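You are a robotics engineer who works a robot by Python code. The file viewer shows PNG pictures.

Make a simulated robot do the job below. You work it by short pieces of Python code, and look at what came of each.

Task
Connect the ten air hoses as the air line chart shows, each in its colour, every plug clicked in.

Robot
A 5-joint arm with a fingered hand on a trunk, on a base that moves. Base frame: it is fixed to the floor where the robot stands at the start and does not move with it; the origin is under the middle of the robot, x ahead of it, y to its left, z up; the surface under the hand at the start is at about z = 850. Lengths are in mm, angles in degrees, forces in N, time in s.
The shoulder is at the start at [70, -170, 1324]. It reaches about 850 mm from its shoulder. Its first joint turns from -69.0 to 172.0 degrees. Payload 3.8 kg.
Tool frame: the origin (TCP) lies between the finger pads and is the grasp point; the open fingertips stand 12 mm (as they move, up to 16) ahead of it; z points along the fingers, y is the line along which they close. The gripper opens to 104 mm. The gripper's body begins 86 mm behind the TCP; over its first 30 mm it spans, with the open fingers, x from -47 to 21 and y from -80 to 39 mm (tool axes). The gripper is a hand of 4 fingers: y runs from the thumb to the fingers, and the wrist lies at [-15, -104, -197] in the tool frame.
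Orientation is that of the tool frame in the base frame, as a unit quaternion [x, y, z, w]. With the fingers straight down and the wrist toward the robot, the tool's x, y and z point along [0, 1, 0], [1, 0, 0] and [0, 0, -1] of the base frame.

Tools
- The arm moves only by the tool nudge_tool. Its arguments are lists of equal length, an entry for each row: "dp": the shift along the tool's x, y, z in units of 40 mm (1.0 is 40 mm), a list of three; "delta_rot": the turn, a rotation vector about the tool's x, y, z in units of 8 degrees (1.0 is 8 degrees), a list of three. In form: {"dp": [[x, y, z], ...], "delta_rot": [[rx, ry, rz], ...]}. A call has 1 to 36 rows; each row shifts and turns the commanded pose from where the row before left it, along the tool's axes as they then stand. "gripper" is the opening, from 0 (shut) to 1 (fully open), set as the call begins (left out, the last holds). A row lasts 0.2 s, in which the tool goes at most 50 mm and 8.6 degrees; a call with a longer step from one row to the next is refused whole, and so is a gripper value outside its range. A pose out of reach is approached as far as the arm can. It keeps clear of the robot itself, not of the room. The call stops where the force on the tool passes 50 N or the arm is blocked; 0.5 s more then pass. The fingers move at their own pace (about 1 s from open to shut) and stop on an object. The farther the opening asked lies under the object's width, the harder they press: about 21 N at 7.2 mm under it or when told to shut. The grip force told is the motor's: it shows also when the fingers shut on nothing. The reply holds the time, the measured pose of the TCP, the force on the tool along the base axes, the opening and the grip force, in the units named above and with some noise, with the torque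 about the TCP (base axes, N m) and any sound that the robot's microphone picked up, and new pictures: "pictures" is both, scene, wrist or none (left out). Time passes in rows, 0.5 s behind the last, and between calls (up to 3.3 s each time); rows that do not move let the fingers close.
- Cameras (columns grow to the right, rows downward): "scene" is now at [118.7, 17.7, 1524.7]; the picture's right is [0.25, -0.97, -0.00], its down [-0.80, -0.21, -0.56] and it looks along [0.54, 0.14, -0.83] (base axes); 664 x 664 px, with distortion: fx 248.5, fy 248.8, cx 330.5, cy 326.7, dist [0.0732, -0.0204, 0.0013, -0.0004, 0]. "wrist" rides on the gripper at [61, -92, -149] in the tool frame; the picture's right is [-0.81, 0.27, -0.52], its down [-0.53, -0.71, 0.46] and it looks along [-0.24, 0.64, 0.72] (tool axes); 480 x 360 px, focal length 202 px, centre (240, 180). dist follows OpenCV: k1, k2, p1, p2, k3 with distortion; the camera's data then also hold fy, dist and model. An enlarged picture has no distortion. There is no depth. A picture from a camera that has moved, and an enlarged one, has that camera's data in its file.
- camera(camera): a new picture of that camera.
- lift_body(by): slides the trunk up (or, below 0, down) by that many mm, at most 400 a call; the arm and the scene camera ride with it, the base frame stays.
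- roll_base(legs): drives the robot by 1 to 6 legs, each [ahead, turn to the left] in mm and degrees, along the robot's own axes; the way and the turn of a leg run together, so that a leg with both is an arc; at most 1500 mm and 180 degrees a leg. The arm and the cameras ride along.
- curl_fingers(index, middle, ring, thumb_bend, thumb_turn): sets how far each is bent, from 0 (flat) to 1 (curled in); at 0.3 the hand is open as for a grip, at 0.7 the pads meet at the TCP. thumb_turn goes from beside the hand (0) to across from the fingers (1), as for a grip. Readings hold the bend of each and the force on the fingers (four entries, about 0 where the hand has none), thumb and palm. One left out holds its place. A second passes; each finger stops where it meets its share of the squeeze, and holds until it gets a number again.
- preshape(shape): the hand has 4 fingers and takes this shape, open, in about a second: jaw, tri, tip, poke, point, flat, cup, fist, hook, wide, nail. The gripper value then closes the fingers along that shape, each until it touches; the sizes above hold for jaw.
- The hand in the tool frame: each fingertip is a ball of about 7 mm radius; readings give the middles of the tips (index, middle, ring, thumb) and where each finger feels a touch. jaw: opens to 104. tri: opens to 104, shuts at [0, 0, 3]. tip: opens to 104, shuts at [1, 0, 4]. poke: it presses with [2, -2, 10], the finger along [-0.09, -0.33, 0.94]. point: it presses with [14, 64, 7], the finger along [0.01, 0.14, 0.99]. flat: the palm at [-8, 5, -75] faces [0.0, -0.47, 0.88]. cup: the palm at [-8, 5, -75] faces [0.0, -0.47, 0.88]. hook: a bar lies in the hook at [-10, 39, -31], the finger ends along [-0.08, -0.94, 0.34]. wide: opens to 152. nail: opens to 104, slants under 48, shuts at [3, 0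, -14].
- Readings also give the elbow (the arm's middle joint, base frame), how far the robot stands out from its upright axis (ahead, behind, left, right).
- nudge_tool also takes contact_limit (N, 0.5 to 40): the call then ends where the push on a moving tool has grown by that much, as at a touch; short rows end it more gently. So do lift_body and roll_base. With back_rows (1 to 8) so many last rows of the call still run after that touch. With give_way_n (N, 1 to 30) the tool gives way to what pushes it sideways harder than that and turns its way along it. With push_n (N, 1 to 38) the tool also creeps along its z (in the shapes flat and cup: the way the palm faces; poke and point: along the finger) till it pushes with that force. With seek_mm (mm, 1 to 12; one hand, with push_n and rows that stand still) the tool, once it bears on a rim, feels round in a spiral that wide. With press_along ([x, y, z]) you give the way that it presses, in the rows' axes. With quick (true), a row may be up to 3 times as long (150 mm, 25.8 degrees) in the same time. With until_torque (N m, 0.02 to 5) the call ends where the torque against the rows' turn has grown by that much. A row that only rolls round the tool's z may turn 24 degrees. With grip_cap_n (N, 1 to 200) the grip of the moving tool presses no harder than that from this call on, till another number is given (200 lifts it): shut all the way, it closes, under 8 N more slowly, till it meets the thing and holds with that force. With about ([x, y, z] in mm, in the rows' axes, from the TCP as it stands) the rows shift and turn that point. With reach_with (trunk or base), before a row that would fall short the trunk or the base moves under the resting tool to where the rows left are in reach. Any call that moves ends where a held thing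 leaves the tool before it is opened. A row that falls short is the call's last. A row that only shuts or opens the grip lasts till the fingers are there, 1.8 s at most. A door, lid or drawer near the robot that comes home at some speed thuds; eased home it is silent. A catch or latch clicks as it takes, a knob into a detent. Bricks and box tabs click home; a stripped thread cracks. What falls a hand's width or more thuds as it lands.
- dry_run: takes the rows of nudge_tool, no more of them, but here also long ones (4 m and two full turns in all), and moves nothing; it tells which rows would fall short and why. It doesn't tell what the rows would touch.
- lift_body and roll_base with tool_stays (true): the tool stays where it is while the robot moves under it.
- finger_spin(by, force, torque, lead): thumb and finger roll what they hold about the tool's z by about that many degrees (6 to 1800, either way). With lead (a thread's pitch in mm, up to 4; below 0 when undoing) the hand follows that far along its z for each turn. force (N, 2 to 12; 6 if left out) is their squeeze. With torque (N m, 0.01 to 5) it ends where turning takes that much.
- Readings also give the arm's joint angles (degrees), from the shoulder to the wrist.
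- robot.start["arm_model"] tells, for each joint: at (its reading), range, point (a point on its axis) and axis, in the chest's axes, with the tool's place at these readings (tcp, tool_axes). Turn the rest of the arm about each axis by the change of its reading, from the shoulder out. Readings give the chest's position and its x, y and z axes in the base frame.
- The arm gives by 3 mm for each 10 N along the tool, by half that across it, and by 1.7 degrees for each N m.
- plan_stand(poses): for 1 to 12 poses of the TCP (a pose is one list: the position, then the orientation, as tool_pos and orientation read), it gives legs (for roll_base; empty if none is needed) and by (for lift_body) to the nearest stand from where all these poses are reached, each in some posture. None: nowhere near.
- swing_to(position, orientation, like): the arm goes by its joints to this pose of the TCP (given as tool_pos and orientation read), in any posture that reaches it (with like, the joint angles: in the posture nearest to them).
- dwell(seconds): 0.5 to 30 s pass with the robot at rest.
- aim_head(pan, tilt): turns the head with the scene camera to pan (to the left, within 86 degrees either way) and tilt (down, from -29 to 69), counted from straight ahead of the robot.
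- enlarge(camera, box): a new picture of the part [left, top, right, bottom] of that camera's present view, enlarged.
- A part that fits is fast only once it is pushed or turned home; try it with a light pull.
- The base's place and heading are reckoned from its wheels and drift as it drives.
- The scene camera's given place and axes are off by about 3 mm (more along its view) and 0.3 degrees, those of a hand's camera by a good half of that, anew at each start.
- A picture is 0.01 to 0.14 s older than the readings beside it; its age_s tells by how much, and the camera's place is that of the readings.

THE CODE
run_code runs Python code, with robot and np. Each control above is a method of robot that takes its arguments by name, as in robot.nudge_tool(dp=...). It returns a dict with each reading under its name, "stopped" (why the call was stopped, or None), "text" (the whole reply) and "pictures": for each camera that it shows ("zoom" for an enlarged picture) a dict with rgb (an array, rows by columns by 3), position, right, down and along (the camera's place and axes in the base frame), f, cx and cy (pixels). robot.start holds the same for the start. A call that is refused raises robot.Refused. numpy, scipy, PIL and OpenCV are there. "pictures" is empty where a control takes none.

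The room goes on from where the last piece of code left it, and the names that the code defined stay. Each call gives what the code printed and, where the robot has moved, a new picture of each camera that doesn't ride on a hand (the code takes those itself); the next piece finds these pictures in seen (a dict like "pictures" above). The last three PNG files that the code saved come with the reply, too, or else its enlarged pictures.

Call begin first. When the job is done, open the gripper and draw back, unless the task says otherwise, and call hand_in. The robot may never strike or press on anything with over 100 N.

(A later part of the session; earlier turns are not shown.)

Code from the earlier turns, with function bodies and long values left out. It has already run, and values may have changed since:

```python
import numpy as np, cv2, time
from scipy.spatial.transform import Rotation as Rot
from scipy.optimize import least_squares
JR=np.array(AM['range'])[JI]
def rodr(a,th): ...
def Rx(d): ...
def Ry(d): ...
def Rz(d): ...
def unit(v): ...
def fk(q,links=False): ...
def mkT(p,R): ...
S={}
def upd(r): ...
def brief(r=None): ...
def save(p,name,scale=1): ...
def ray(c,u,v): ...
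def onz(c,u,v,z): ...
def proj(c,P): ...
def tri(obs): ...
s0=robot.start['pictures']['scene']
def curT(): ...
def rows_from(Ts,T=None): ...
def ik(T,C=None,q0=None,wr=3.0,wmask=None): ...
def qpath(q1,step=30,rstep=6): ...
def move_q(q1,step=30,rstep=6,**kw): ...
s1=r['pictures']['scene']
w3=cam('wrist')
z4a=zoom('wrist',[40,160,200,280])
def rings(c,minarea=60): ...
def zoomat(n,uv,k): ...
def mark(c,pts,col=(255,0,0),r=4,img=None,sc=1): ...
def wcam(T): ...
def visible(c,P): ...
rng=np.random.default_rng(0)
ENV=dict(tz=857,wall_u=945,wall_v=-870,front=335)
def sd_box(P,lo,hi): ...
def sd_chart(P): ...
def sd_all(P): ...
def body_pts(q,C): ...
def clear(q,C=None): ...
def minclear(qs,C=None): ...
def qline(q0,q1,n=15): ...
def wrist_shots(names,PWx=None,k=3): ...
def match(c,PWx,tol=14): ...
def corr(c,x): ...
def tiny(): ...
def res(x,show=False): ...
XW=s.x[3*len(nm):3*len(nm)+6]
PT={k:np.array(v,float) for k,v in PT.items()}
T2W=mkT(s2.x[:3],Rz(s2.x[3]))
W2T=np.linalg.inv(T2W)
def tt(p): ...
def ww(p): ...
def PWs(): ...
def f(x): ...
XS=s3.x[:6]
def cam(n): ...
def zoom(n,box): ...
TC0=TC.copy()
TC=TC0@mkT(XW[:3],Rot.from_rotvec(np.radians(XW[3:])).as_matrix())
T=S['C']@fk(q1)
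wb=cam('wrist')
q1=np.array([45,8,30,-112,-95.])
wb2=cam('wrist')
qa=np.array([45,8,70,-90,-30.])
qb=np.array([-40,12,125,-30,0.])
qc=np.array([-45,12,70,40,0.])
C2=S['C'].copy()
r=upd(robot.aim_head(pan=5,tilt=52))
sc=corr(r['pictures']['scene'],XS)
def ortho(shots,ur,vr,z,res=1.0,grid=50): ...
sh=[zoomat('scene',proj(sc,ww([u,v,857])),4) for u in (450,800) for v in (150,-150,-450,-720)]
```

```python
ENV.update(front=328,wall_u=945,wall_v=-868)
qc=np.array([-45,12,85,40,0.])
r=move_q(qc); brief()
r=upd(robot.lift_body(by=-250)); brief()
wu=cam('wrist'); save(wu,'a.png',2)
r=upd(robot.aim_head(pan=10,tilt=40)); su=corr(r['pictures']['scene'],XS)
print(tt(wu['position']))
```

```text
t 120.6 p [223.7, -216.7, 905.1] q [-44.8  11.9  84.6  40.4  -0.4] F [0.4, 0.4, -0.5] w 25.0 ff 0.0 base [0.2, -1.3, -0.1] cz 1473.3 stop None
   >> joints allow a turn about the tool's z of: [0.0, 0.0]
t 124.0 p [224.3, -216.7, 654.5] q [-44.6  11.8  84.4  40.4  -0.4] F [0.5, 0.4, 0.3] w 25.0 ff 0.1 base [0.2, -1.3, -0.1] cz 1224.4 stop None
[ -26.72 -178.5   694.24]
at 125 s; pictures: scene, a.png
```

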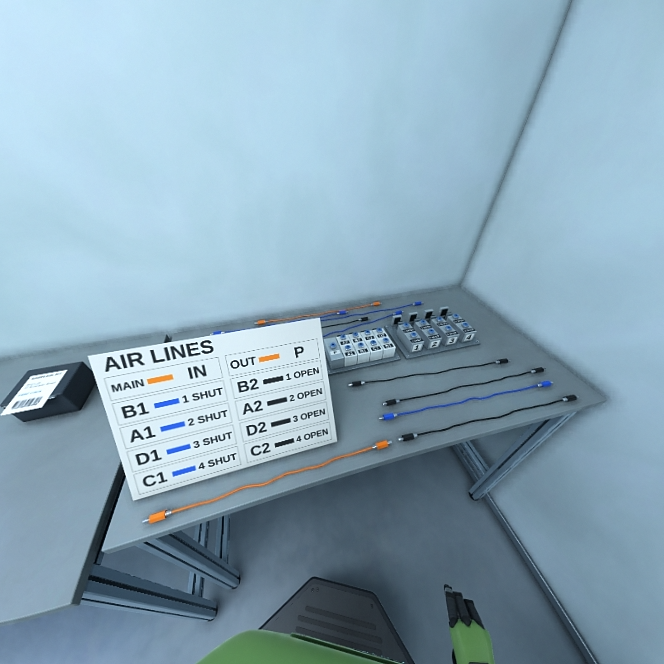

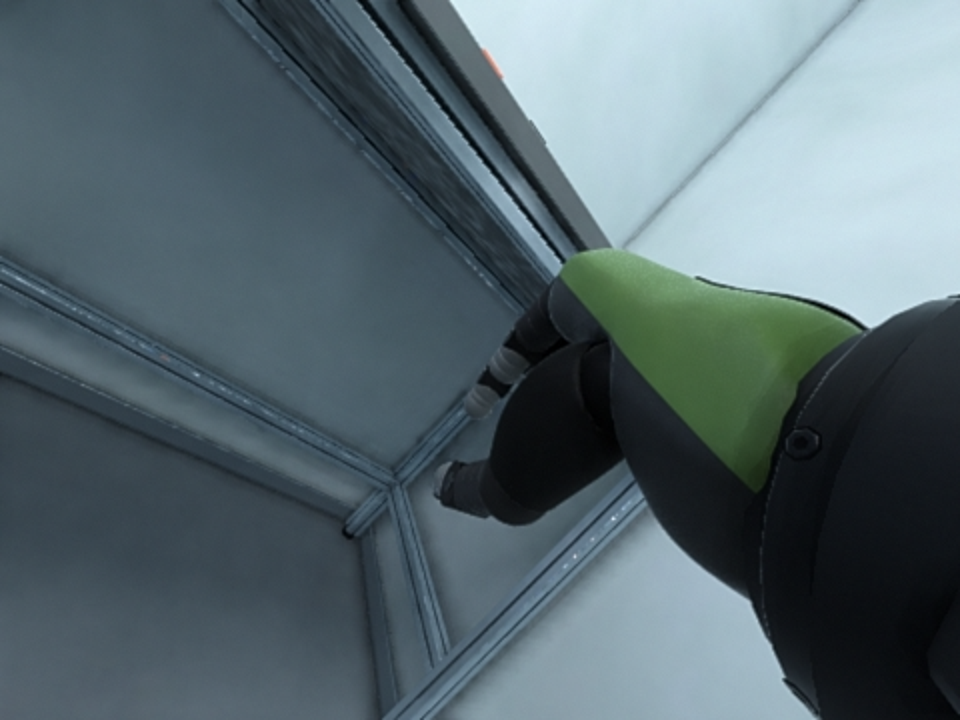

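```python
print('legs',tt(onz(su,235,585,0)),tt(onz(su,475,495,0)),'base front',onz(su,313,577,260),onz(su,372,592,260))
r=upd(robot.lift_body(by=255))
qd=np.array([62,3,8,-112,50.])
for a,b in [(S['q'],qb),(qb,qa),(qa,qd)]: print(minclear(qline(a,b)))
r=move_q(qb); r=move_q(qa); r=move_q(qd); brief()
wc=cam('wrist'); save(wc,'a.png',2); print(wc['position'],wc['along'])
```

```text
legs [360.49 298.75   0.17] [ 371.75 -828.47    0.17] base front [247.46 101.75 260.  ] [247.89 -92.01 260.  ]
{}
{'hand-table': 108}
{}
t 138.3 p [484.4, -163.3, 1061.8] q [  60.8    2.9   10.1 -112.8   49.6] F [-0.5, -0.4, 0.2] w 25.0 ff 0.1 base [0.2, -1.3, -0.1] cz 1478.1 stop None
   >> joints allow a turn about the tool's z of: [0.0, 0.0]
[ 643.31 -142.73 1151.73] [-0.76 -0.2  -0.62]
at 138 s; pictures: scene, a.png
```

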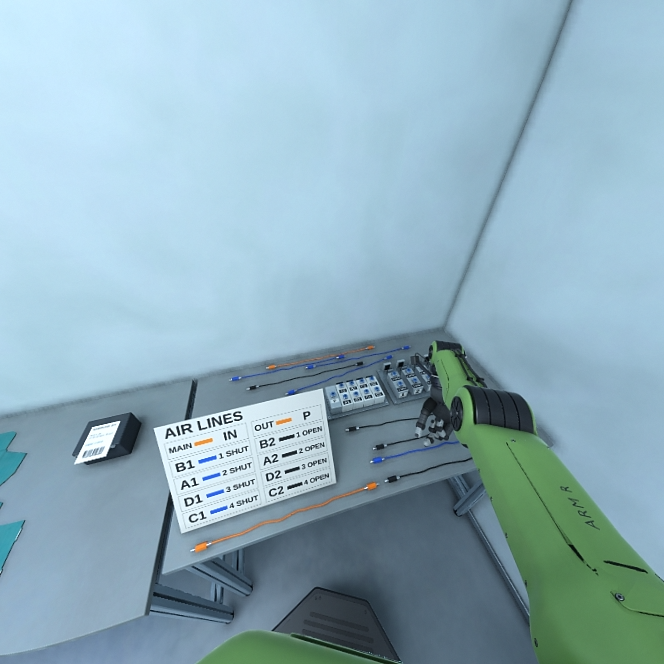

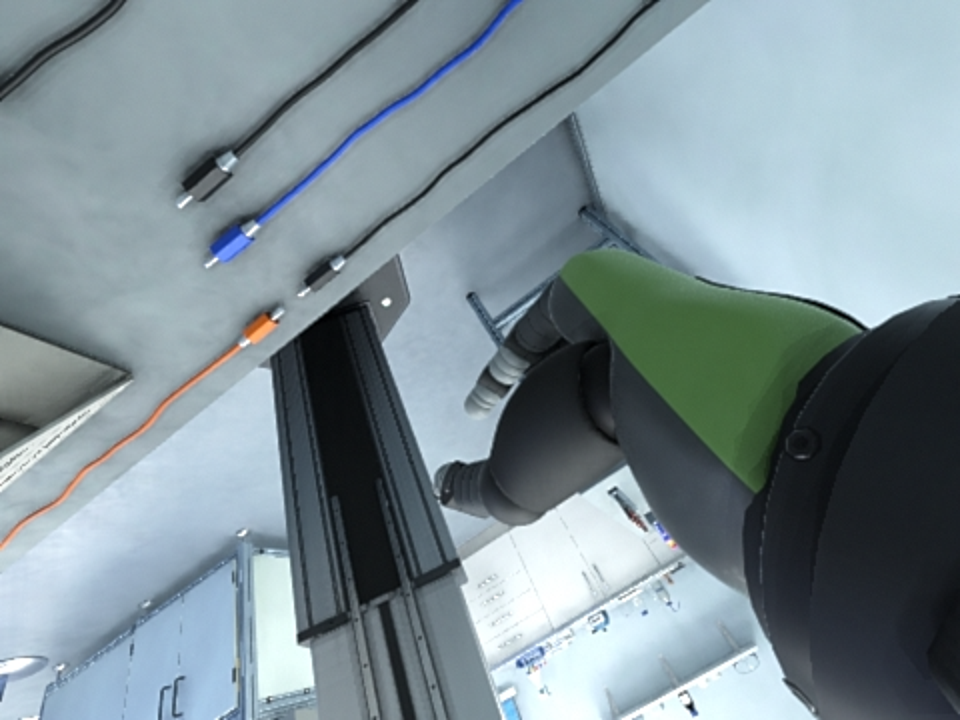

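```python
print(tri([(wc,459/2,560/2),(wb,122/2,606/2)]))
for uv in [(298,635),(459,560),(330,719),(480,719),(400,719)]:
    o,d=ray(wc,uv[0]/2,uv[1]/2); print(uv,o+d*(-60-o[0])/d[0])
r=move_q([72,3,4,-113,115.]); brief()
wd=cam('wrist'); save(wd,'a.png',1.5); print(wd['position'],wd['along'])
for uv in [(0,0),(0,180),(0,359),(240,359)]:
    o,d=ray(wd,*uv); print(uv,o+d*(100-o[0])/d[0])
```

```text
(array([ -17.81, -129.05,  963.9 ]), array([1.22, 1.22]))
(298, 635) [-60.   129.45 948.8 ]
(459, 560) [ -60.   -129.41  951.51]
(330, 719) [ -60.     99.63 1063.59]
(480, 719) [ -60.    -85.35 1142.05]
(400, 719) [ -60.     12.27 1100.65]
t 141.2 p [562.4, -176.7, 1110.1] q [  70.8    3.1    6.7 -114.6  115.3] F [0.1, -0.7, 0.2] w 25.0 ff 0.0 base [0.2, -1.3, -0.1] cz 1477.8 stop None
   >> joints allow a turn about the tool's z of: [0.0, 0.0]
[ 701.46 -222.99 1221.48] [-0.78  0.07 -0.62]
(0, 0) [   100.    -9420.17 -19884.18]
(0, 180) [   100.     1902.81 -18010.54]
(0, 359) [   100.    12488.87 -16258.84]
(240, 359) [100.   501.76 824.29]
at 141 s; pictures: scene, a.png
```

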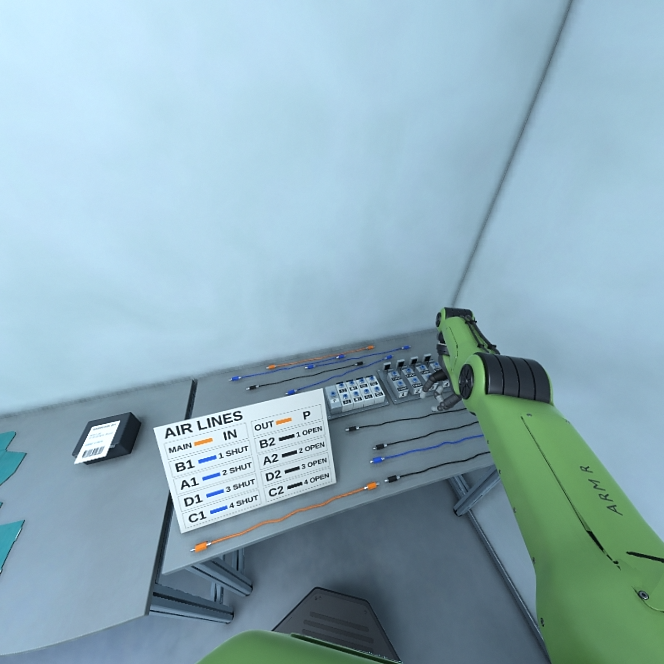

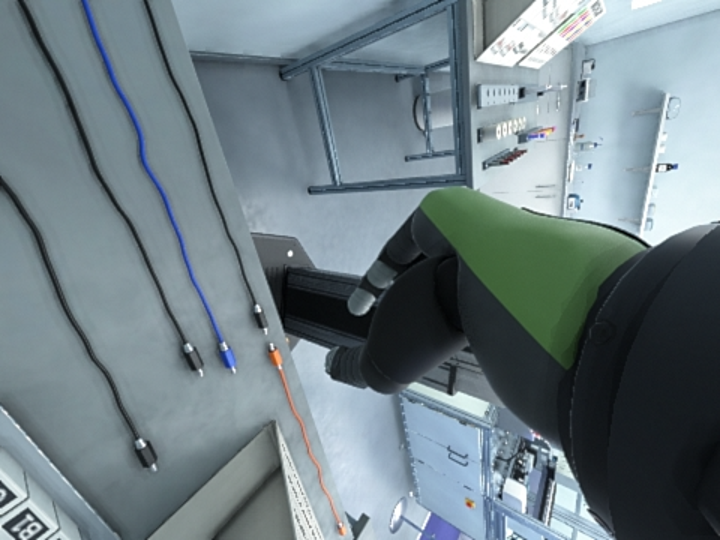

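```python
r=move_q([74,8,8,-113,-35.]); brief()
we=cam('wrist'); save(we,'a.png',1.5); print(we['position'],we['along'])
```

```text
t 146.8 p [529.6, -252.0, 1176.6] q [  72.1    8.    12.3 -115.3  -35.1] F [0.1, 0.0, 0.3] w 25.0 ff 0.1 base [0.2, -1.3, -0.1] cz 1477.7 stop None
   >> joints allow a turn about the tool's z of: [0.0, 0.0]
[ 609.47 -197.01 1332.94] [-0.34 -0.15 -0.93]
at 147 s; pictures: scene, a.png
```

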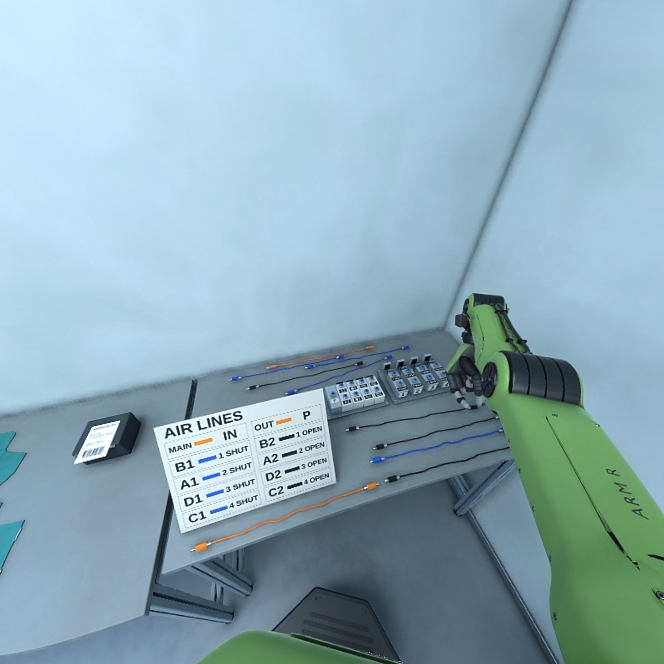

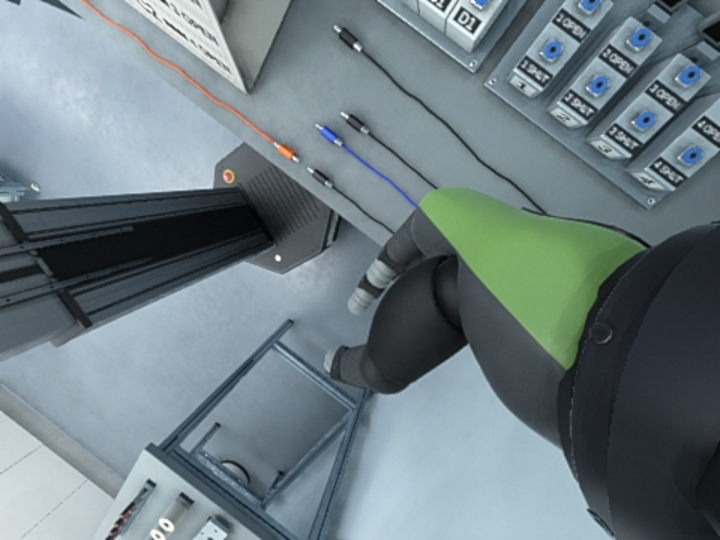

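```python
zc=corr(z4a,XW)
for x in rings(zc): print(tt(onz(zc,x[0],x[1],911)))
S0=corr(s0,XS);S1=corr(s1,XS)
print('chart',[tt(tri([(su,*a),(sc,*b)])[0]) for a,b in [((88,355),(141,376)),((319,318),(308,329)),((134,501),(189,462)),((337,441),(326,412))]])
print('knob',tt(tri([(zc,580/2,356/2),(corr(w3,XW),443/2,610/2)])[0]))
# hand in front of the head, seen from its index side
best=None
for i in range(20000):
    q=np.array([rng.uniform(0,70),rng.uniform(-20,0),rng.uniform(60,140),rng.uniform(-110,20),rng.uniform(-150,150)])
    T=S['C']@fk(q); d=T[:3,3]-np.array([120,0,1685]); D=np.linalg.norm(d); d/=D
    for ax in (0,):
        scv=T[:3,ax]@d
        if T[2,3]>1250 and T[0,3]>380 and D<560:
            if best is None: best=[(1,None),(-1,None)]
            if scv<best[0][0]: best[0]=(scv,q)
            if scv>best[1][0]: best[1]=(scv,q)
print(best)
for b in best: print(minclear(qline(S['q'],b[1])))
```

```text
[659.44  47.86 911.17]
[659.34 -32.17 911.17]
[ 659.33 -102.25  911.17]
[ 661.22 -188.25  911.17]
[ 640.16 -230.25  911.17]
chart [array([ 547.52,  292.33, 1119.47]), array([ 550.06, -126.86, 1112.77]), array([401.66, 298.03, 848.45]), array([ 379.85, -119.37,  895.98])]
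knob [662.52 -66.62 912.48]
[(np.float64(-0.9986063711826899), array([ 23.01,  -4.76, 134.32,  16.92,  58.76])), (np.float64(0.9991966591208779), array([  21.39,   -5.57,  135.15,   14.92, -128.97]))]
{}
{}
at 147 s; pictures: none, as the robot has not moved
```

```python
PT['MAIN']=np.array([660,48.3,911.]); PT['IN']=np.array([660,-31.7,911.]); PW=PWs()
def look(P):
    C=S['C']; d=C[:3,:3].T@(np.array(P)-C[:3,3])-np.array([60,0,220])
    pan=np.clip(np.degrees(np.arctan2(d[1],d[0])),-80,80); tilt=np.clip(np.degrees(np.arctan2(-d[2],np.hypot(d[0],d[1]))),-25,65)
    r=upd(robot.aim_head(pan=float(pan),tilt=float(tilt))); return corr(r['pictures']['scene'],XS)
def toolview(c,T,ax=(1,2),off=0,rng_=((-120,80),(-180,30)),res=0.3):
    a=np.arange(*rng_[0],res); b=np.arange(*rng_[1],res); A,B=np.meshgrid(a,b)
    P=np.full(A.shape+(3,),float(off)); P[...,ax[0]]=A; P[...,ax[1]]=B
    uv=proj(c,(P@T[:3,:3].T+T[:3,3]).reshape(-1,3)).reshape(A.shape+(2,)).astype(np.float32)
    im=cv2.remap(c['rgb'],uv[...,0]-.5,uv[...,1]-.5,cv2.INTER_LINEAR)
    for x in range(int(np.ceil(a[0]/20))*20,int(a[-1]),20):
        X=int((x-a[0])/res); cv2.putText(im,'%d'%x,(X-10,12),0,0.35,(255,255,0),1)
        for y in range(int(np.ceil(b[0]/20))*20,int(b[-1]),20):
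            Y=int((y-b[0])/res); cv2.drawMarker(im,(X,Y),(255,255,0),cv2.MARKER_CROSS,5,1); cv2.putText(im,'%d'%y,(0,Y+4),0,0.35,(255,255,0),1)
    return im
upd(robot.nudge_tool(dp=[[0,0,0]]*3,delta_rot=[[0,0,0]]*3,gripper=0.14))
r=move_q(best[0][1]); brief()
c=look(S['p']); hv1=zoomat('scene',proj(c,S['p']+S['R']@[0,-20,-70]),3.5); Th1=curT()
save(toolview(hv1,Th1),'a.png')
print(S['r']['fingertips'])
cb=(1,None)
for i in range(20000):
    q=np.array([rng.uniform(0,70),rng.uniform(-20,0),rng.uniform(60,140),rng.uniform(-110,60),rng.uniform(-150,150)])
    T=S['C']@fk(q); d=T[:3,3]-c['position']; D=np.linalg.norm(d); d/=D
    if T[2,3]>1250 and T[0,3]>380 and D<560 and T[:3,1]@d<cb[0]: cb=(T[:3,1]@d,q)
print(cb,minclear(qline(S['q'],cb[1])))
r=move_q(cb[1]); brief()
c=look(S['p']); hv2=zoomat('scene',proj(c,S['p']+S['R']@[0,-20,-70]),3.5); Th2=curT()
save(toolview(hv2,Th2,ax=(0,2),off=20,rng_=((-80,100),(-180,30))),'b.png')
```

```text
t 159.5 p [395.8, -134.5, 1648.8] q [ 23.2  -5.1 134.   17.   58.6] F [-0.4, 0.2, 0.5] w 14.5 ff 0.1 base [0.2, -1.3, -0.1] cz 1477.7 stop None
   >> joints allow a turn about the tool's z of: [10.0, 0.0]
[[-0.2, 14.6, 4.4], [-9.5, -3.3, -47.5], [-24.4, -6.9, -54.7], [0.0, -14.2, 2.9]]
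(np.float64(-0.9965079982992106), array([ 28.78,  -0.59, 115.33,  58.25, -36.25])) {}
t 164.6 p [399.4, -180.1, 1625.7] q [ 28.9  -0.5 115.6  57.8 -36.4] F [-0.1, -0.5, -0.8] w 14.5 ff 0.0 base [0.2, -1.3, -0.1] cz 1475.2 stop None
   >> joints allow a turn about the tool's z of: [0.0, 0.0]
at 166 s; pictures: scene, a.png, b.png
```

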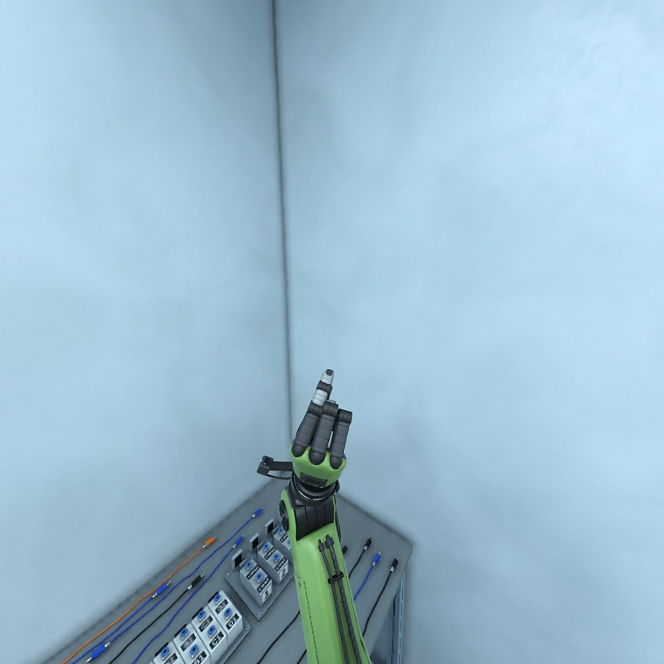

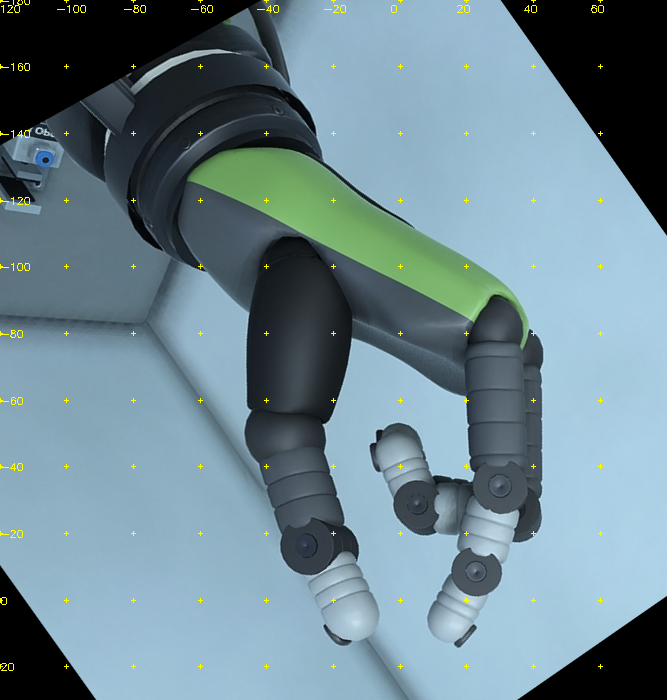

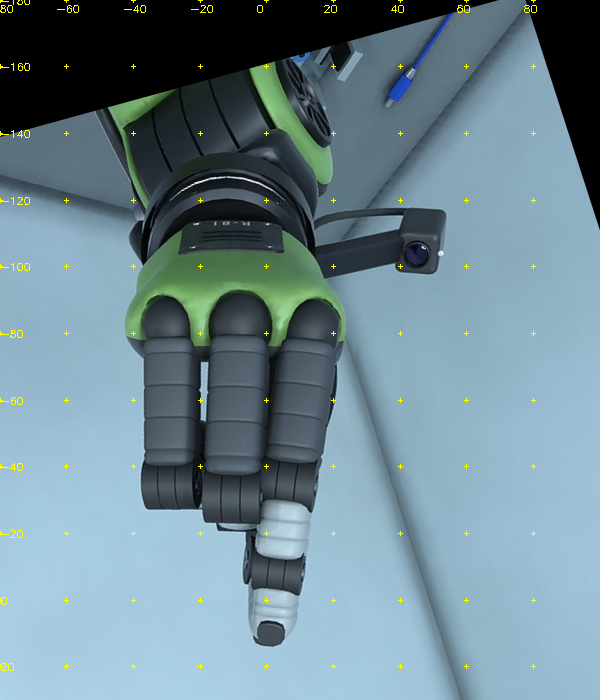

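```python
lib5 = r'''
HS=np.array([[0,22,-8,8],[6,30,-35,9],[10,30,-60,9],[13,29,-83,11],[0,-28,-16,10],[3,-33,-40,12],[5,-31,-65,17],[7,-30,-90,17],
 [-11,33,-30,9],[-10,5,-28,8],[-28,33,-35,9],[-27,4,-33,8.5],[-29,32,-60,9],[-29,29,-80,12],[-25,5,-88,20],[3,5,-95,20],[-13,-25,-105,33],[-14,-55,-130,37],[-15,-80,-165,40],[63,-98,-157,19],[35,-100,-160,12]],float)
CHB=np.array([390.,853]); CHT=np.array([553.,1116]); CHV=[-129,297]
ENV['tz']=852
def sd_all(P):
    return dict(table=sd_box(P,[ENV['front'],-900,770],[1000,2500,ENV['tz']]),blocks=np.minimum(sd_box(P,[612,-662,850],[705,75,909]),sd_box(P,[700,-662,850],[760,-430,900])),chart=sd_chart(P),wall=np.minimum(ENV['wall_u']-P[:,0],P[:,1]-ENV['wall_v']))
def Cb(b): return mkT([b[0],b[1],b[3]],Rz(b[2]))
def base_now():
    M=W2T@S['C']; return np.array([M[0,3],M[1,3],np.degrees(np.arctan2(M[1,0],M[0,0])),M[2,3]])
COL=np.array([[-15,135],[-15,-135],[-250,125],[-250,-125]],float)
CHEST=np.array([[x,y,z] for x in (60,205) for y in (-140,0,140) for z in (-290,-150)],float)
def base_clear(b):
    R=Rz(b[2]); col=COL@R[:2,:2].T+b[:2]
    ch=CHEST@R.T+[b[0],b[1],b[3]]
    return dict(col=ENV['front']-col[:,0].max(), wall=b[1]-ENV['wall_v']-320, legs=min(np.hypot(b[0]-max(b[0],345),b[1]-270),np.hypot(b[0]-max(b[0],345),b[1]+800))-275,
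      other=np.hypot(max(b[0]+475,0),max(b[1]+268,0))-310, chest=min(sd_chart(ch).min(),(ch[:,2]-ENV['tz']-100).min()))
def clearT(q,b):
    A,H,T=body_pts(q,Cb(b)); out={}
    B=np.vstack([A,H]); n=len(A)
    for k,v in sd_all(B[:,:3]).items():
        v=v-B[:,3]; out['arm-'+k]=float(v[:n].min()); out['hand-'+k]=float(v[n:].min())
    M=np.linalg.inv(Cb(b)); L=B[7:,:3]@M[:3,:3].T+M[:3,3]
    out['self']=float((sd_box(L,[-250,-130,-300],[200,130,60])-B[7:,3]).min())
    return out,T
def clear(q,C=None):
    return clearT(q,base_now() if C is None else C)[0]
PIN=np.array([0,0,3.5])
WANT={'arm-table':40,'arm-blocks':60,'arm-chart':45,'arm-wall':50,'hand-table':3,'hand-blocks':6,'hand-chart':35,'hand-wall':25,'self':20}
BW=dict(col=50,wall=60,legs=60,other=80,chest=60)
def dvec(s,th): return np.array([s*np.cos(np.radians(th)),0,np.sin(np.radians(th))])
def solve(task,b0=None,free=(1,1,1,1),q0=None,tries=12,seed=0,bpref=None,wb=0.003):
    """task(T)-> residuals (mm-like), table frame. returns list of (cost,b,q)"""
    rg=np.random.default_rng(seed); free=np.array(free,bool); out=[]
    blo=np.array([-200,-520,-100,1150.]); bhi=np.array([380,200,120,1480.])
    b0=base_now() if b0 is None else np.array(b0,float); bpref=b0 if bpref is None else np.array(bpref,float)
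    lo=np.r_[JR[:,0],blo[free]]; hi=np.r_[JR[:,1],bhi[free]]
    QLO=np.array([-55,-18,18,-108,-160]); QHI=np.array([150,100,136,108,160])
    def un(x):
        b=b0.copy(); b[free]=x[5:]; return x[:5],b
    def f(x):
        q,b=un(x); c,T=clearT(q,b); bc=base_clear(b)
        return np.r_[task(T)*3,[max(0,WANT[k]-c[k])*.3 for k in WANT],[max(0,BW[k]-bc[k])*.5 for k in BW],np.maximum(0,QLO-q),np.maximum(0,q-QHI),(b-bpref)*wb*np.array([1,1,4,.5])]
    for i in range(tries):
        if i==0: x=np.r_[S['q'] if q0 is None else q0,b0[free]]
        else: x=np.r_[rg.uniform(0,80),rg.uniform(-15,50),rg.uniform(30,120),rg.uniform(-100,0),rg.uniform(-120,120),rg.uniform(blo,bhi)[free]]
        s=least_squares(f,np.clip(x,lo+.01,hi-.01),bounds=(lo,hi),x_scale=np.r_[np.ones(5),np.array([8,8,1,8])[free]],max_nfev=60)
        q,b=un(s.x); out.append((s.cost,b,q))
    return sorted(out,key=lambda o:o[0])
def t_ins(P,d,pin=PIN,yaw=None,wy=0.3):
    def task(T):
        e=np.r_[T[:3,:3]@pin+T[:3,3]-P,57*(T[:3,:3]@d-[0,0,-1])]
        if yaw is not None: e=np.r_[e,wy*((yhead(T)-yaw+180)%360-180)]
        return e
    return task
def yhead(T): return np.degrees(np.arctan2(T[1,1],T[0,1]))
def report(o,task=None):
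    c,T=clearT(o[2],o[1]); bc=base_clear(o[1])
    print('cost %.1f'%o[0],'b',o[1].round(0),'q',o[2].round(0),'yh %.0f'%yhead(T),'err %.1f'%(np.linalg.norm(task(T)) if task else 0),{k:round(v) for k,v in c.items() if v<WANT[k]+15},{k:round(v) for k,v in bc.items() if v<BW[k]+5})
'''
open('lib5.py','w').write(lib5); exec(lib5)
print(base_now())
t=time.time()
for port in ['MAIN','IN','OUT']:
  for s_,th in [(1,40),(-1,50)]:
    task=t_ins(PT[port]+[0,0,15],dvec(s_,th))
    o=solve(task,tries=10); print(port,s_,th)
    for x in o[:2]: report(x,task)
print(time.time()-t)
```

```text
[   1.25    1.76  -24.93 1475.37]
MAIN 1 40
cost 0.7 b [ 144.    2.   67. 1478.] q [  31.   31.   18. -108.   86.] yh -67 err 0.0 {'hand-blocks': 16, 'arm-chart': 45} {'legs': 60}
cost 0.7 b [ 144.    2.   67. 1478.] q [  31.   31.   18. -108.   86.] yh -67 err 0.0 {'hand-blocks': 16, 'arm-chart': 45} {'legs': 60}
MAIN -1 50
cost 64.4 b [ 205. -490.   40. 1301.] q [ 36. -21.  61. -48.  33.] yh 25 err 0.4 {'hand-blocks': 18, 'arm-chart': 12, 'hand-chart': 21} {'col': 47, 'wall': 58, 'chest': 59}
cost 64.4 b [ 205. -490.   40. 1301.] q [ 36. -21.  61. -48.  33.] yh 25 err 0.4 {'hand-blocks': 18, 'arm-chart': 12, 'hand-chart': 21} {'col': 47, 'wall': 58, 'chest': 59}
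IN 1 40
cost 0.4 b [  54.   38.   47. 1350.] q [-46.  77.  79.  45. -12.] yh 132 err 0.0 {'hand-blocks': 16, 'arm-chart': 45} {}
cost 0.6 b [ 141.    5.   58. 1476.] q [  31.   31.   18. -108.   86.] yh -76 err 0.0 {'hand-blocks': 16, 'arm-chart': 51} {'legs': 60}
IN -1 50
cost 20.3 b [ 204. -488.   40. 1302.] q [ 22. -19.  84. -58.  32.] yh 21 err 0.3 {'hand-blocks': 18, 'arm-chart': 46, 'hand-chart': 15} {'col': 49, 'wall': 60, 'chest': 60}
cost 20.3 b [ 204. -488.   40. 1302.] q [ 22. -19.  84. -58.  32.] yh 21 err 0.3 {'hand-blocks': 18, 'arm-chart': 46, 'hand-chart': 15} {'col': 49, 'wall': 60, 'chest': 60}
OUT 1 40
cost 0.3 b [  22.   63.   39. 1385.] q [-37.  66.  80.  23.  -5.] yh 99 err 0.0 {'hand-blocks': 16, 'arm-chart': 48, 'hand-chart': 35} {}
cost 0.5 b [ 142.   -2.   52. 1471.] q [  31.   32.   18. -108.   85.] yh -82 err 0.0 {'hand-blocks': 16, 'arm-chart': 55} {'legs': 64}
OUT -1 50
cost 1.4 b [ 158. -383.   68. 1480.] q [-17.  29.  87. -22.  91.] yh 13 err 0.1 {'hand-blocks': 18, 'hand-chart': 35} {'col': 50}
cost 1.4 b [ 170. -473.   34. 1302.] q [ 16. -18.  94. -61.  32.] yh 13 err 0.0 {'hand-blocks': 18, 'hand-chart': 35, 'self': 20} {'chest': 60}
24.498538494110107
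at 166 s; pictures: none, as the robot has not moved
```

```python
lib6 = r'''
def hv(h): return np.array([np.cos(np.radians(h)),np.sin(np.radians(h)),0])
def theta_of(T,h): return np.degrees(np.arcsin(T[:3,2]@hv(h)))
def t_pick(P,h,s,th=None,wt=0.3,pin=PIN):
    y=hv(h-90*s)
    def task(T):
        e=np.r_[T[:3,:3]@pin+T[:3,3]-P,57*(T[:3,1]-y)]
        if th is not None: e=np.r_[e,wt*(np.degrees(np.arctan2(T[:3,2]@hv(h),-T[2,2]))-th)]
        return e
    return task
def ikt(task,q0=None,b=None):
    C=(W2T@S['C']) if b is None else Cb(b)
    q0=S['q'] if q0 is None else q0
    s=least_squares(lambda q:task(C@fk(q)),np.clip(q0,JR[:,0]+.01,JR[:,1]-.01),bounds=(JR[:,0],JR[:,1]))
    return s.x,np.linalg.norm(s.fun)
def TT(): return W2T@curT()
def minclear(qs,b=None,lim=100):
    cs=[clear(q,b) for q in qs]
    return {k:round(min(c[k] for c in cs)) for k in cs[0] if min(c[k] for c in cs)<lim}
'''
open('lib6.py','w').write(lib6); exec(lib6)
for nme,task in [('pickL',t_pick(np.array([537,-225,859]),87,1,40)),('pickR',t_pick(np.array([505,-690,859]),-92,-1,50)),
   ('B2',t_ins(PT['B2']+[0,0,15],dvec(1,40),yaw=80)),('A2',t_ins(PT['A2']+[0,0,15],dvec(1,40),yaw=80)),('1O',t_ins(PT['1O']+[0,0,15],dvec(-1,50),yaw=-70)),('4O',t_ins(PT['4O']+[0,0,15],dvec(-1,50),yaw=-70)),
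   ('oL',t_pick(np.array([355,240,859]),90,1,40)),('oR',t_pick(np.array([360,-222,859]),-90,-1,45))]:
    o=solve(task,tries=8,bpref=[100,-250,10,1400]); print(nme)
    last=None
    for x in o[:4]:
        if last is None or np.abs(x[2]-last).max()>3: report(x,task)
        last=x[2]
```

```text
pickL
cost 0.2 b [  53. -424.   41. 1314.] q [-10.   5. 111. -49.  61.] yh -3 err 0.0 {'hand-table': 8, 'self': 20} {}
cost 0.3 b [  52. -487.   23. 1480.] q [ 12. -15.  48.  -9.  36.] yh -3 err 0.0 {'hand-table': 8, 'self': 20} {'wall': 61}
cost 0.3 b [ -34. -470.   18. 1302.] q [ 16. -18.  80. -47.  32.] yh -3 err 0.0 {'hand-table': 8, 'self': 20} {'chest': 60}
pickR
cost 0.3 b [  90.  -10.   -9. 1302.] q [  6.  43.  72. -34. -11.] yh -2 err 0.0 {'hand-table': 6} {'chest': 60}
cost 0.3 b [  69.   -5.   -4. 1302.] q [  4.  47.  69. -33.  -6.] yh -2 err 0.0 {'hand-table': 6} {'chest': 60}
cost 0.3 b [  31.   -6.   -1. 1302.] q [  8.  46.  62. -31.  -6.] yh -2 err 0.0 {'hand-table': 6} {'chest': 60}
cost 0.3 b [ -98.  -98.   29. 1302.] q [-21.  64.  58. -36.  39.] yh -2 err 0.0 {'hand-table': 6} {'chest': 60}
B2
cost 0.1 b [ 124. -226.   39. 1448.] q [-25.  34.  98. -15. -27.] yh 80 err 0.0 {'hand-blocks': 16} {}
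cost 0.1 b [ 179. -340.   39. 1332.] q [-19.  18. 127. -49. -44.] yh 80 err 0.0 {'hand-blocks': 16} {}
cost 0.2 b [ 138. -401.   38. 1362.] q [ -7.   6. 111. -46. -56.] yh 80 err 0.0 {'hand-blocks': 16, 'self': 26} {}
cost 0.2 b [  70. -441.   19. 1302.] q [ 16. -18.  93. -53. -83.] yh 80 err 0.0 {'hand-blocks': 16, 'self': 20} {'chest': 60}
A2
cost 0.1 b [ 174. -304.   39. 1346.] q [-18.  16. 123. -47. -46.] yh 80 err 0.0 {'hand-blocks': 16} {}
cost 0.1 b [ 102. -160.   41. 1475.] q [-24.  36.  88.  -7. -25.] yh 80 err 0.0 {'hand-blocks': 16} {}
cost 0.1 b [ 134. -365.   37. 1375.] q [ -5.   5. 107. -43. -58.] yh 80 err 0.0 {'hand-blocks': 16, 'self': 20} {}
cost 0.1 b [  70. -400.   19. 1302.] q [ 16. -18.  93. -53. -83.] yh 80 err 0.0 {'hand-blocks': 16, 'self': 20} {'chest': 60}
1O
cost 0.1 b [  50. -119.   12. 1302.] q [  5.  39.  98. -65. 106.] yh -70 err 0.0 {'hand-blocks': 18} {'chest': 60}
cost 0.2 b [  -8.  -91.   12. 1326.] q [ 16.  35.  78. -54.  99.] yh -70 err 0.0 {'hand-blocks': 18} {}
cost 0.2 b [ 156.  -70.   -6. 1302.] q [  5.  25. 106. -65.  86.] yh -70 err 0.0 {'hand-blocks': 18} {'chest': 60}
cost 0.2 b [ -25.  -53.   15. 1394.] q [ 19.  36.  55. -35.  99.] yh -70 err 0.0 {'hand-blocks': 18} {}
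4O
cost 0.0 b [  57. -230.   -3. 1332.] q [ 20.  24.  80. -52.  83.] yh -70 err 0.0 {'hand-blocks': 18} {}
cost 0.0 b [  36. -222.    1. 1366.] q [ 20.  26.  69. -44.  86.] yh -70 err 0.0 {'hand-blocks': 18} {}
cost 0.0 b [  39. -185.    1. 1448.] q [ 28.  25.  39. -20.  83.] yh -70 err 0.0 {'hand-blocks': 18} {}
cost 0.0 b [  93. -184.   -8. 1450.] q [ 22.  19.  52. -25.  77.] yh -70 err 0.0 {'hand-blocks': 18} {}
oL
cost 79.1 b [-119.    2.   30. 1473.] q [  4.  -9.  65. -19.  38.] yh 0 err 1.2 {'hand-table': 9, 'hand-chart': -5, 'self': 20} {}
cost 79.1 b [ -17.   61.   34. 1480.] q [-17.  -9.  84. -17.  40.] yh 0 err 1.2 {'hand-table': 9, 'hand-chart': -5, 'self': 20} {}
cost 79.1 b [-165.  -19.   29. 1457.] q [ 12.  -9.  58. -20.  40.] yh 0 err 1.2 {'hand-table': 9, 'hand-chart': -5, 'self': 22} {}
cost 79.2 b [-142.   16.   42. 1308.] q [ -5.   5. 109. -55.  57.] yh 0 err 1.2 {'hand-table': 9, 'hand-chart': -5, 'self': 20} {}
oR
cost 4.5 b [ -85. -342.  101. 1470.] q [ -27.   31.   81. -100.   88.] yh 0 err 0.3 {'hand-table': 7, 'hand-chart': 27} {'other': 80}
cost 4.8 b [-179.  136.   36. 1302.] q [-46.  71. 107. -75.  68.] yh 0 err 0.3 {'hand-table': 7, 'hand-chart': 27} {'chest': 60}
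cost 5.0 b [-196.  187.   31. 1302.] q [-39.  69.  99. -66.  59.] yh 0 err 0.3 {'hand-table': 7, 'hand-chart': 27} {'chest': 60}
cost 22.5 b [-200.  200.   17. 1301.] q [ -9.  49.  95. -63.  22.] yh 0 err 2.1 {'hand-table': 8, 'hand-chart': 33} {'chest': 59}
at 166 s; pictures: none, as the robot has not moved
```

```python
lib7 = r'''
def wrap(a): return (a+180)%360-180
def base_clear(b):
    R=Rz(b[2]); col=COL@R[:2,:2].T+b[:2]
    ch=CHEST@R.T+[b[0],b[1],b[3]]
    return dict(col=ENV['front']-col[:,0].max(), wall=b[1]-ENV['wall_v']-320, legs=min(np.hypot(b[0]-max(b[0],345),b[1]-270),np.hypot(b[0]-max(b[0],345),b[1]+800))-275,
      other=np.hypot(max(b[0]+475,0),max(b[1]+268,0))-310, chest=min(sd_chart(ch).min(),sd_box(ch,[ENV['front'],-900,770],[1000,2500,900]).min()))
def legs_for(b0,pts,hf,dirs):
    legs=[]; p=np.array(b0[:2]); h=b0[2]
    for P,sg in zip(pts,dirs):
        d=np.array(P)-p; L=np.linalg.norm(d)
        if L<4: continue
        a=np.degrees(np.arctan2(d[1]*sg,d[0]*sg)); t=wrap(a-h)
        if abs(t)>0.2: legs.append([0,t])
        legs.append([sg*L,0]); h=h+t; p=np.array(P)
    t=wrap(hf-h)
    if abs(t)>0.2: legs.append([0,t])
    return legs
def sim_legs(b0,legs):
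    b=np.array(b0,float); out=[b.copy()]
    for L,t in legs:
        n=int(max(abs(L)/40,abs(t)/6))+1
        for i in range(n):
            b[2]+=t/n/2; b[:2]+=hv(b[2])[:2]*L/n; b[2]+=t/n/2; out.append(b.copy())
    return out
def legs_ok(b0,legs,q,am=50):
    m=1e9
    for b in sim_legs(b0,legs):
        bc=base_clear(b); m=min(m,min(bc[k]-BW[k]*0.7 for k in bc))
        if m<0: return m
        c=clearT(q,b)[0]; m=min(m,min(v for k,v in c.items() if k!='self')-am)
        if m<0: return m
    return m
def plan_base(bt,q=None,b0=None,am=50):
    b0=base_now() if b0 is None else b0; q=S['q'] if q is None else q
    c=[legs_for(b0,[bt[:2]],bt[2],[s]) for s in (1,-1)]
    for u in range(-350,200,50):
        for v in range(-500,250,50):
            for d in ((-1,1),(1,-1)): c.append(legs_for(b0,[(u,v),bt[:2]],bt[2],d))
    c.sort(key=lambda l:sum(abs(a)*0.15+abs(t)+5 for a,t in l))
    for l in c[:250]:
        if legs_ok(b0,l,q,am)>=0: return l
    return None
FREE=set(PT)
def setT2W(M):
    global T2W,W2T,PW
    T2W=M; W2T=np.linalg.inv(M); PW=PWs()
def fit_frame(obs,prior=(10,10,1.0,1.0),verbose=True):
    c0=np.array([660,-350,911.])
    def M(x): return T2W@mkT(c0+[x[0],x[1],x[2]],Rz(x[3]))@mkT(-c0,np.eye(3))
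    def f(x):
        m=M(x); out=[]
        for c,n,u,v in obs:
            o,d=ray(c,u,v); out.append(np.cross(m[:3,:3]@PT[n]+m[:3,3]-o,d)/0.3)
        return np.r_[np.concatenate(out),x/np.array(prior)]
    s=least_squares(f,np.zeros(4),loss='soft_l1')
    if verbose: print('frame: n',len(obs),'shift',s.x,'rms %.2f'%(s.fun[:-4].std()*.3))
    setT2W(M(s.x)); return s.x
def loc_scene(aim=True,tol=18):
    c=look(ww([660,-350,911])) if aim else cam('scene'); obs=[]
    for ctr in ('B1','2S'):
        z=zoomat('scene',proj(c,PW[ctr]),5)
        obs+=[(z,)+m for m in match(z,{k:PW[k] for k in FREE},tol)]
    if len(obs)>=1: fit_frame(obs,prior=(10,10,0.2,0.7))
    else: print('no rings seen')
    return c
def loc_wrist(names=None,tol=12,k=3):
    names=list(FREE) if names is None else names
    obs=[]
    for z in wrist_shots(names,k=k): obs+=[(z,)+m for m in match(z,{n:PW[n] for n in names},tol)]
    if len(obs)>=1: fit_frame(obs,prior=(5,5,0.3,0.3))
    else: print('no rings seen')
    return obs
def set_cz(z,**kw):
    d=z-S['C'][2,3]
    if abs(d)>2: return upd(robot.lift_body(by=float(d),**kw))
def go_base(bt,am=50):
    l=plan_base(bt,am=am)
    if l is None: raise RuntimeError('no base path')
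    print('legs',np.round(l,0).tolist())
    if l:
        r=upd(robot.roll_base(legs=[[float(a),float(t)] for a,t in l]))
        if r['stopped']: brief(); raise RuntimeError('base stopped')
    print('base',base_now())
def safe_q(q1,lim=25,**kw):
    m=minclear(qline(S['q'],q1,20)); 
    if any(v<lim for k,v in m.items() if k!='self') or m.get('self',99)<0: raise RuntimeError('path not clear %s'%m)
    r=move_q(q1,**kw)
    if r['stopped']: brief(); raise RuntimeError('arm stopped')
    return r
QH=np.array([15,5,125,-85,0.])
'''
open('lib7.py','w').write(lib7); exec(lib7)
print(Cb([0,0,0,1478])@fk(QH))
safe_q(QH)
task=t_pick(np.array([537,-225,859]),87,1,40); t2=t_ins(PT['B2']+[0,0,15],dvec(1,40))
for b in ([100,-400,40,1400],[110,-400,40,1450],[100,-380,45,1400],[130,-380,45,1450]):
    for tk in (task,t2):
        report(solve(tk,b0=b,free=(0,0,0,0),tries=3)[0],tk)
print(plan_base([100,-400,40]))
```

```text
[[   0.02    0.95    0.31  551.56]
 [   1.      0.     -0.09 -188.76]
 [  -0.08    0.31   -0.95 1200.8 ]
 [   0.      0.      0.      1.  ]]
cost 2.2 b [ 100. -400.   40. 1400.] q [-18.   2. 100. -29.  59.] yh -3 err 0.7 {'hand-table': 7, 'self': 25} {}
cost 0.0 b [ 100. -400.   40. 1400.] q [ -4.  12. 100. -38. -49.] yh 79 err 0.0 {'hand-blocks': 16} {}
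cost 3.6 b [ 110. -400.   40. 1450.] q [-16.   1.  87. -18.  58.] yh -3 err 0.9 {'hand-table': 7, 'self': 34} {}
cost 0.0 b [ 110. -400.   40. 1450.] q [ -4.  10.  91. -28. -52.] yh 80 err 0.0 {'hand-blocks': 16} {}
cost 23.7 b [ 100. -380.   45. 1400.] q [-23.  11. 101. -24.  72.] yh -1 err 2.3 {'hand-table': 5} {}
cost 0.0 b [ 100. -380.   45. 1400.] q [-11.  22. 103. -35. -37.] yh 81 err 0.0 {'hand-blocks': 16} {}
cost 39.6 b [ 130. -380.   45. 1450.] q [-23.   7.  89. -10.  69.] yh -1 err 3.0 {'hand-table': 3} {}
cost 0.0 b [ 130. -380.   45. 1450.] q [-13.  18.  97. -25. -43.] yh 84 err 0.0 {'hand-blocks': 16} {}
[[0, np.float64(5.777372998076515)], [np.float64(157.50282485527455), 0], [0, np.float64(101.01862623629233)], [np.float64(-353.5533905932738), 0], [0, np.float64(-41.86989764584399)]]
at 171 s; pictures: scene
```

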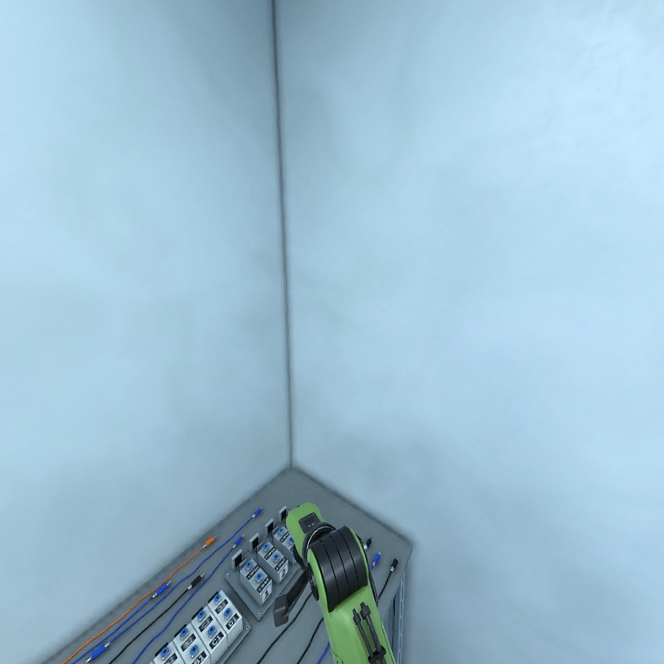

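```python
go_base([90,-410,39]); brief()
c=loc_scene(); print(base_now())
loc_wrist(); print(base_now())
save(cam('wrist'),'a.png')
```

```text
legs [[0.0, 6.0], [158.0, 0.0], [0.0, 100.0], [-365.0, 0.0], [0.0, -42.0]]
base [  77.8  -413.17   37.17 1476.37]
t 181.5 p [671.3, 56.0, 1197.8] q [ 15.1   5.1 124.7 -84.7  -0.1] F [-0.6, -0.4, -0.9] w 14.5 ff 0.0 base [244.6, -344.9, 61.9] cz 1476.2 stop None
frame: n 15 shift [-3.72 -9.56  0.04 -0.69] rms 0.04
[  82.31 -410.88   37.9  1476.33]
frame: n 14 shift [-1.06 -0.66  0.47 -0.04] rms 0.06
[  83.43 -410.68   37.95 1475.86]
at 183 s; pictures: scene, a.png
```

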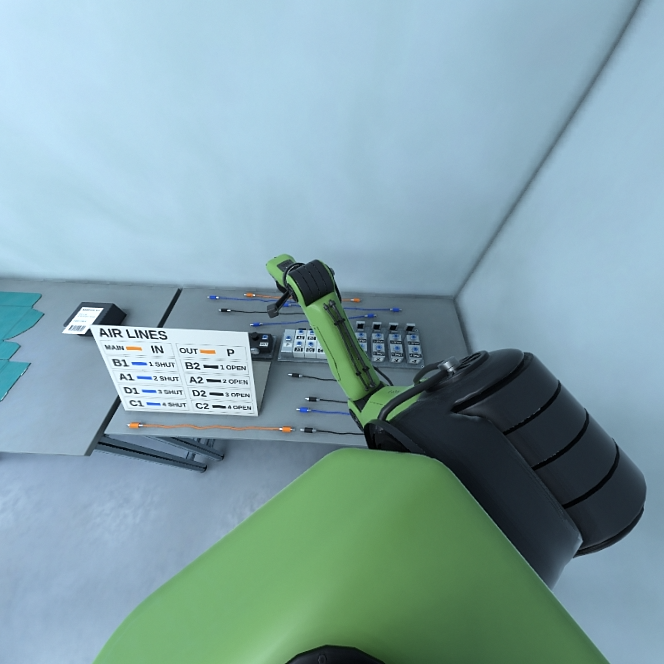

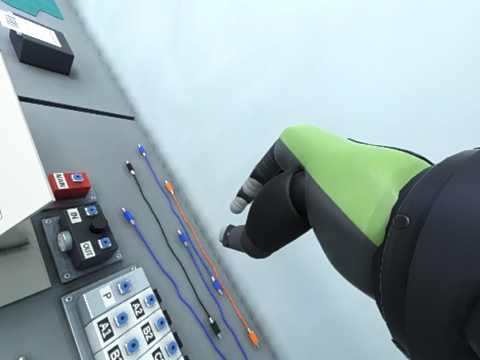

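```python
set_cz(1420)
P0=np.array([537,-225,859.])
q,e=ikt(t_pick(P0+[0,0,70],87,1,40,wt=0.05),q0=np.array([-18,2,100,-29,59.])); print(q,e,minclear(qline(S['q'],q)))
safe_q(q,gripper=0.3); brief(); print(TT(),theta_of(TT(),87))
upd(robot.dwell(seconds=0.5))
pa=zoomat('wrist',proj(wcam(curT()),ww(P0)),4); save(pa,'a.png',2)
c=look(ww(P0)); pb=zoomat('scene',proj(c,ww(P0)),8); save(pb,'b.png')
```

```text
[-14.32   0.38 108.05 -41.12  55.29] 0.02497429271569605 {'hand-table': 78, 'hand-blocks': 45, 'hand-chart': 91, 'self': 2}
t 186.8 p [582.8, 8.1, 931.7] q [-14.3   0.2 108.  -41.   55.4] F [-0.2, -0.4, 0.9] w 29.5 ff 0.1 base [244.6, -344.9, 61.9] cz 1419.7 stop None
   >> joints allow a turn about the tool's z of: [0.0, 0.0]
[[   0.04    1.      0.03  536.37]
 [   0.76   -0.05    0.65 -227.16]
 [   0.65   -0.     -0.76  931.36]
 [   0.      0.      0.      1.  ]] 40.728854812905595
at 189 s; pictures: scene, a.png, b.png
```

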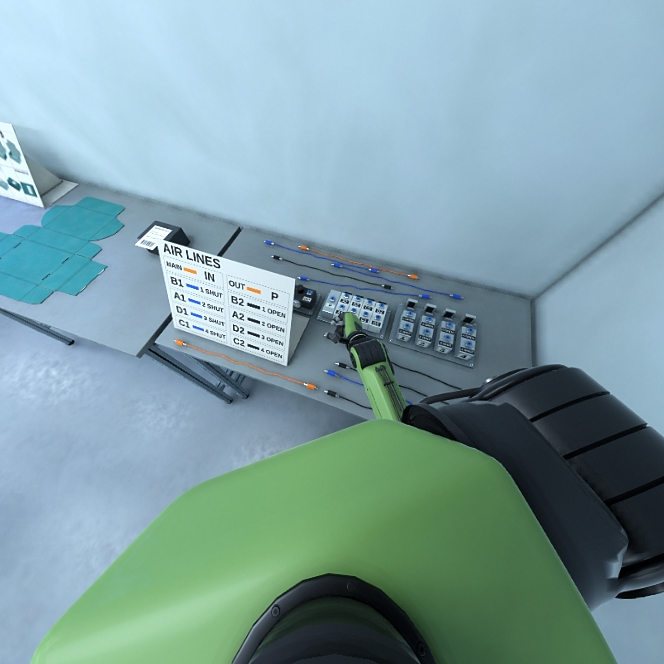

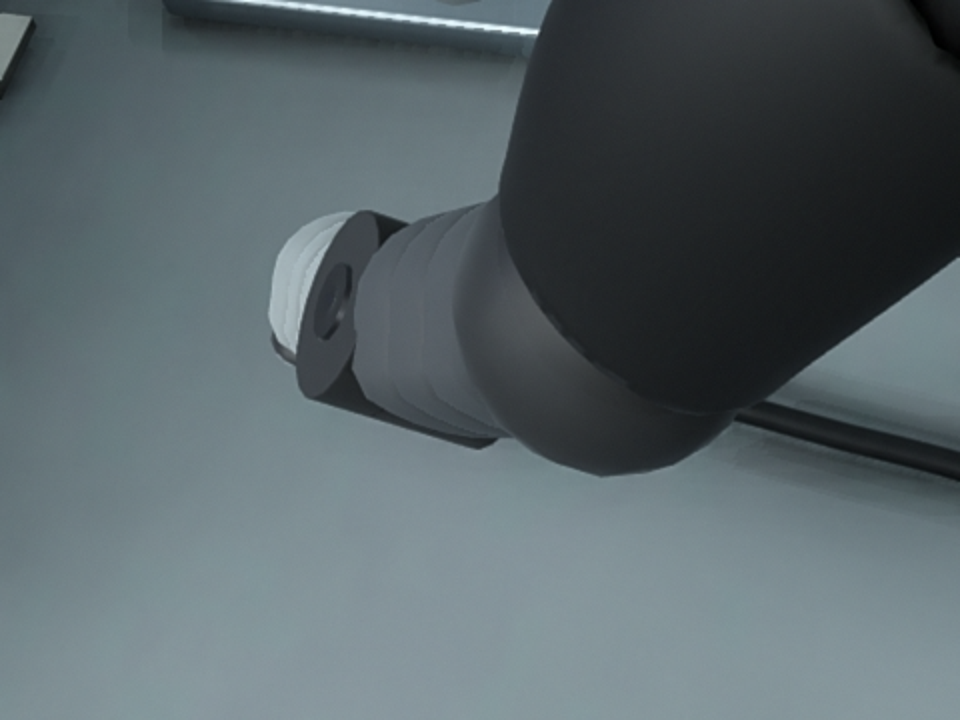

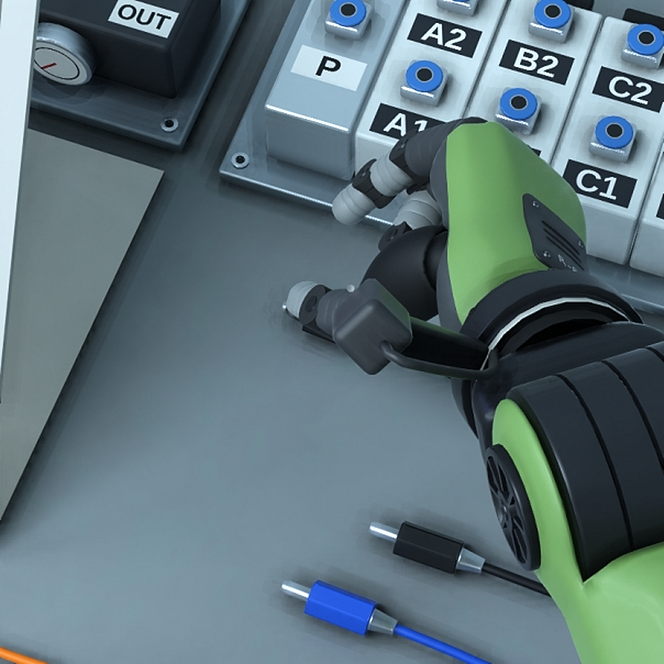

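```python
q,e=ikt(t_pick(P0+[0,-60,60],87,1,40,wt=0.02)); print(q,e,minclear(qline(S['q'],q)))
safe_q(q); upd(robot.dwell(seconds=0.5)); brief(); print(theta_of(TT(),87))
pa=zoomat('wrist',proj(wcam(curT()),ww(P0)),6); save(pa,'a.png',2)
c=cam('scene'); pb=zoomat('scene',proj(c,ww(P0)),16); save(pb,'b.png')
```

```text
[-18.95   8.12 111.94 -44.53  58.85] 0.11344056284392955 {'hand-table': 69, 'hand-blocks': 42, 'self': 7}
t 190.0 p [606.6, -48.3, 921.5] q [-19.1   8.1 112.  -44.5  58.9] F [0.4, -0.4, -0.3] w 29.5 ff 0.0 base [244.6, -344.9, 61.9] cz 1419.5 stop None
   >> mean force: [0.39, 0.05, -0.16]
34.40560513982936
at 190 s; pictures: scene, a.png, b.png
```

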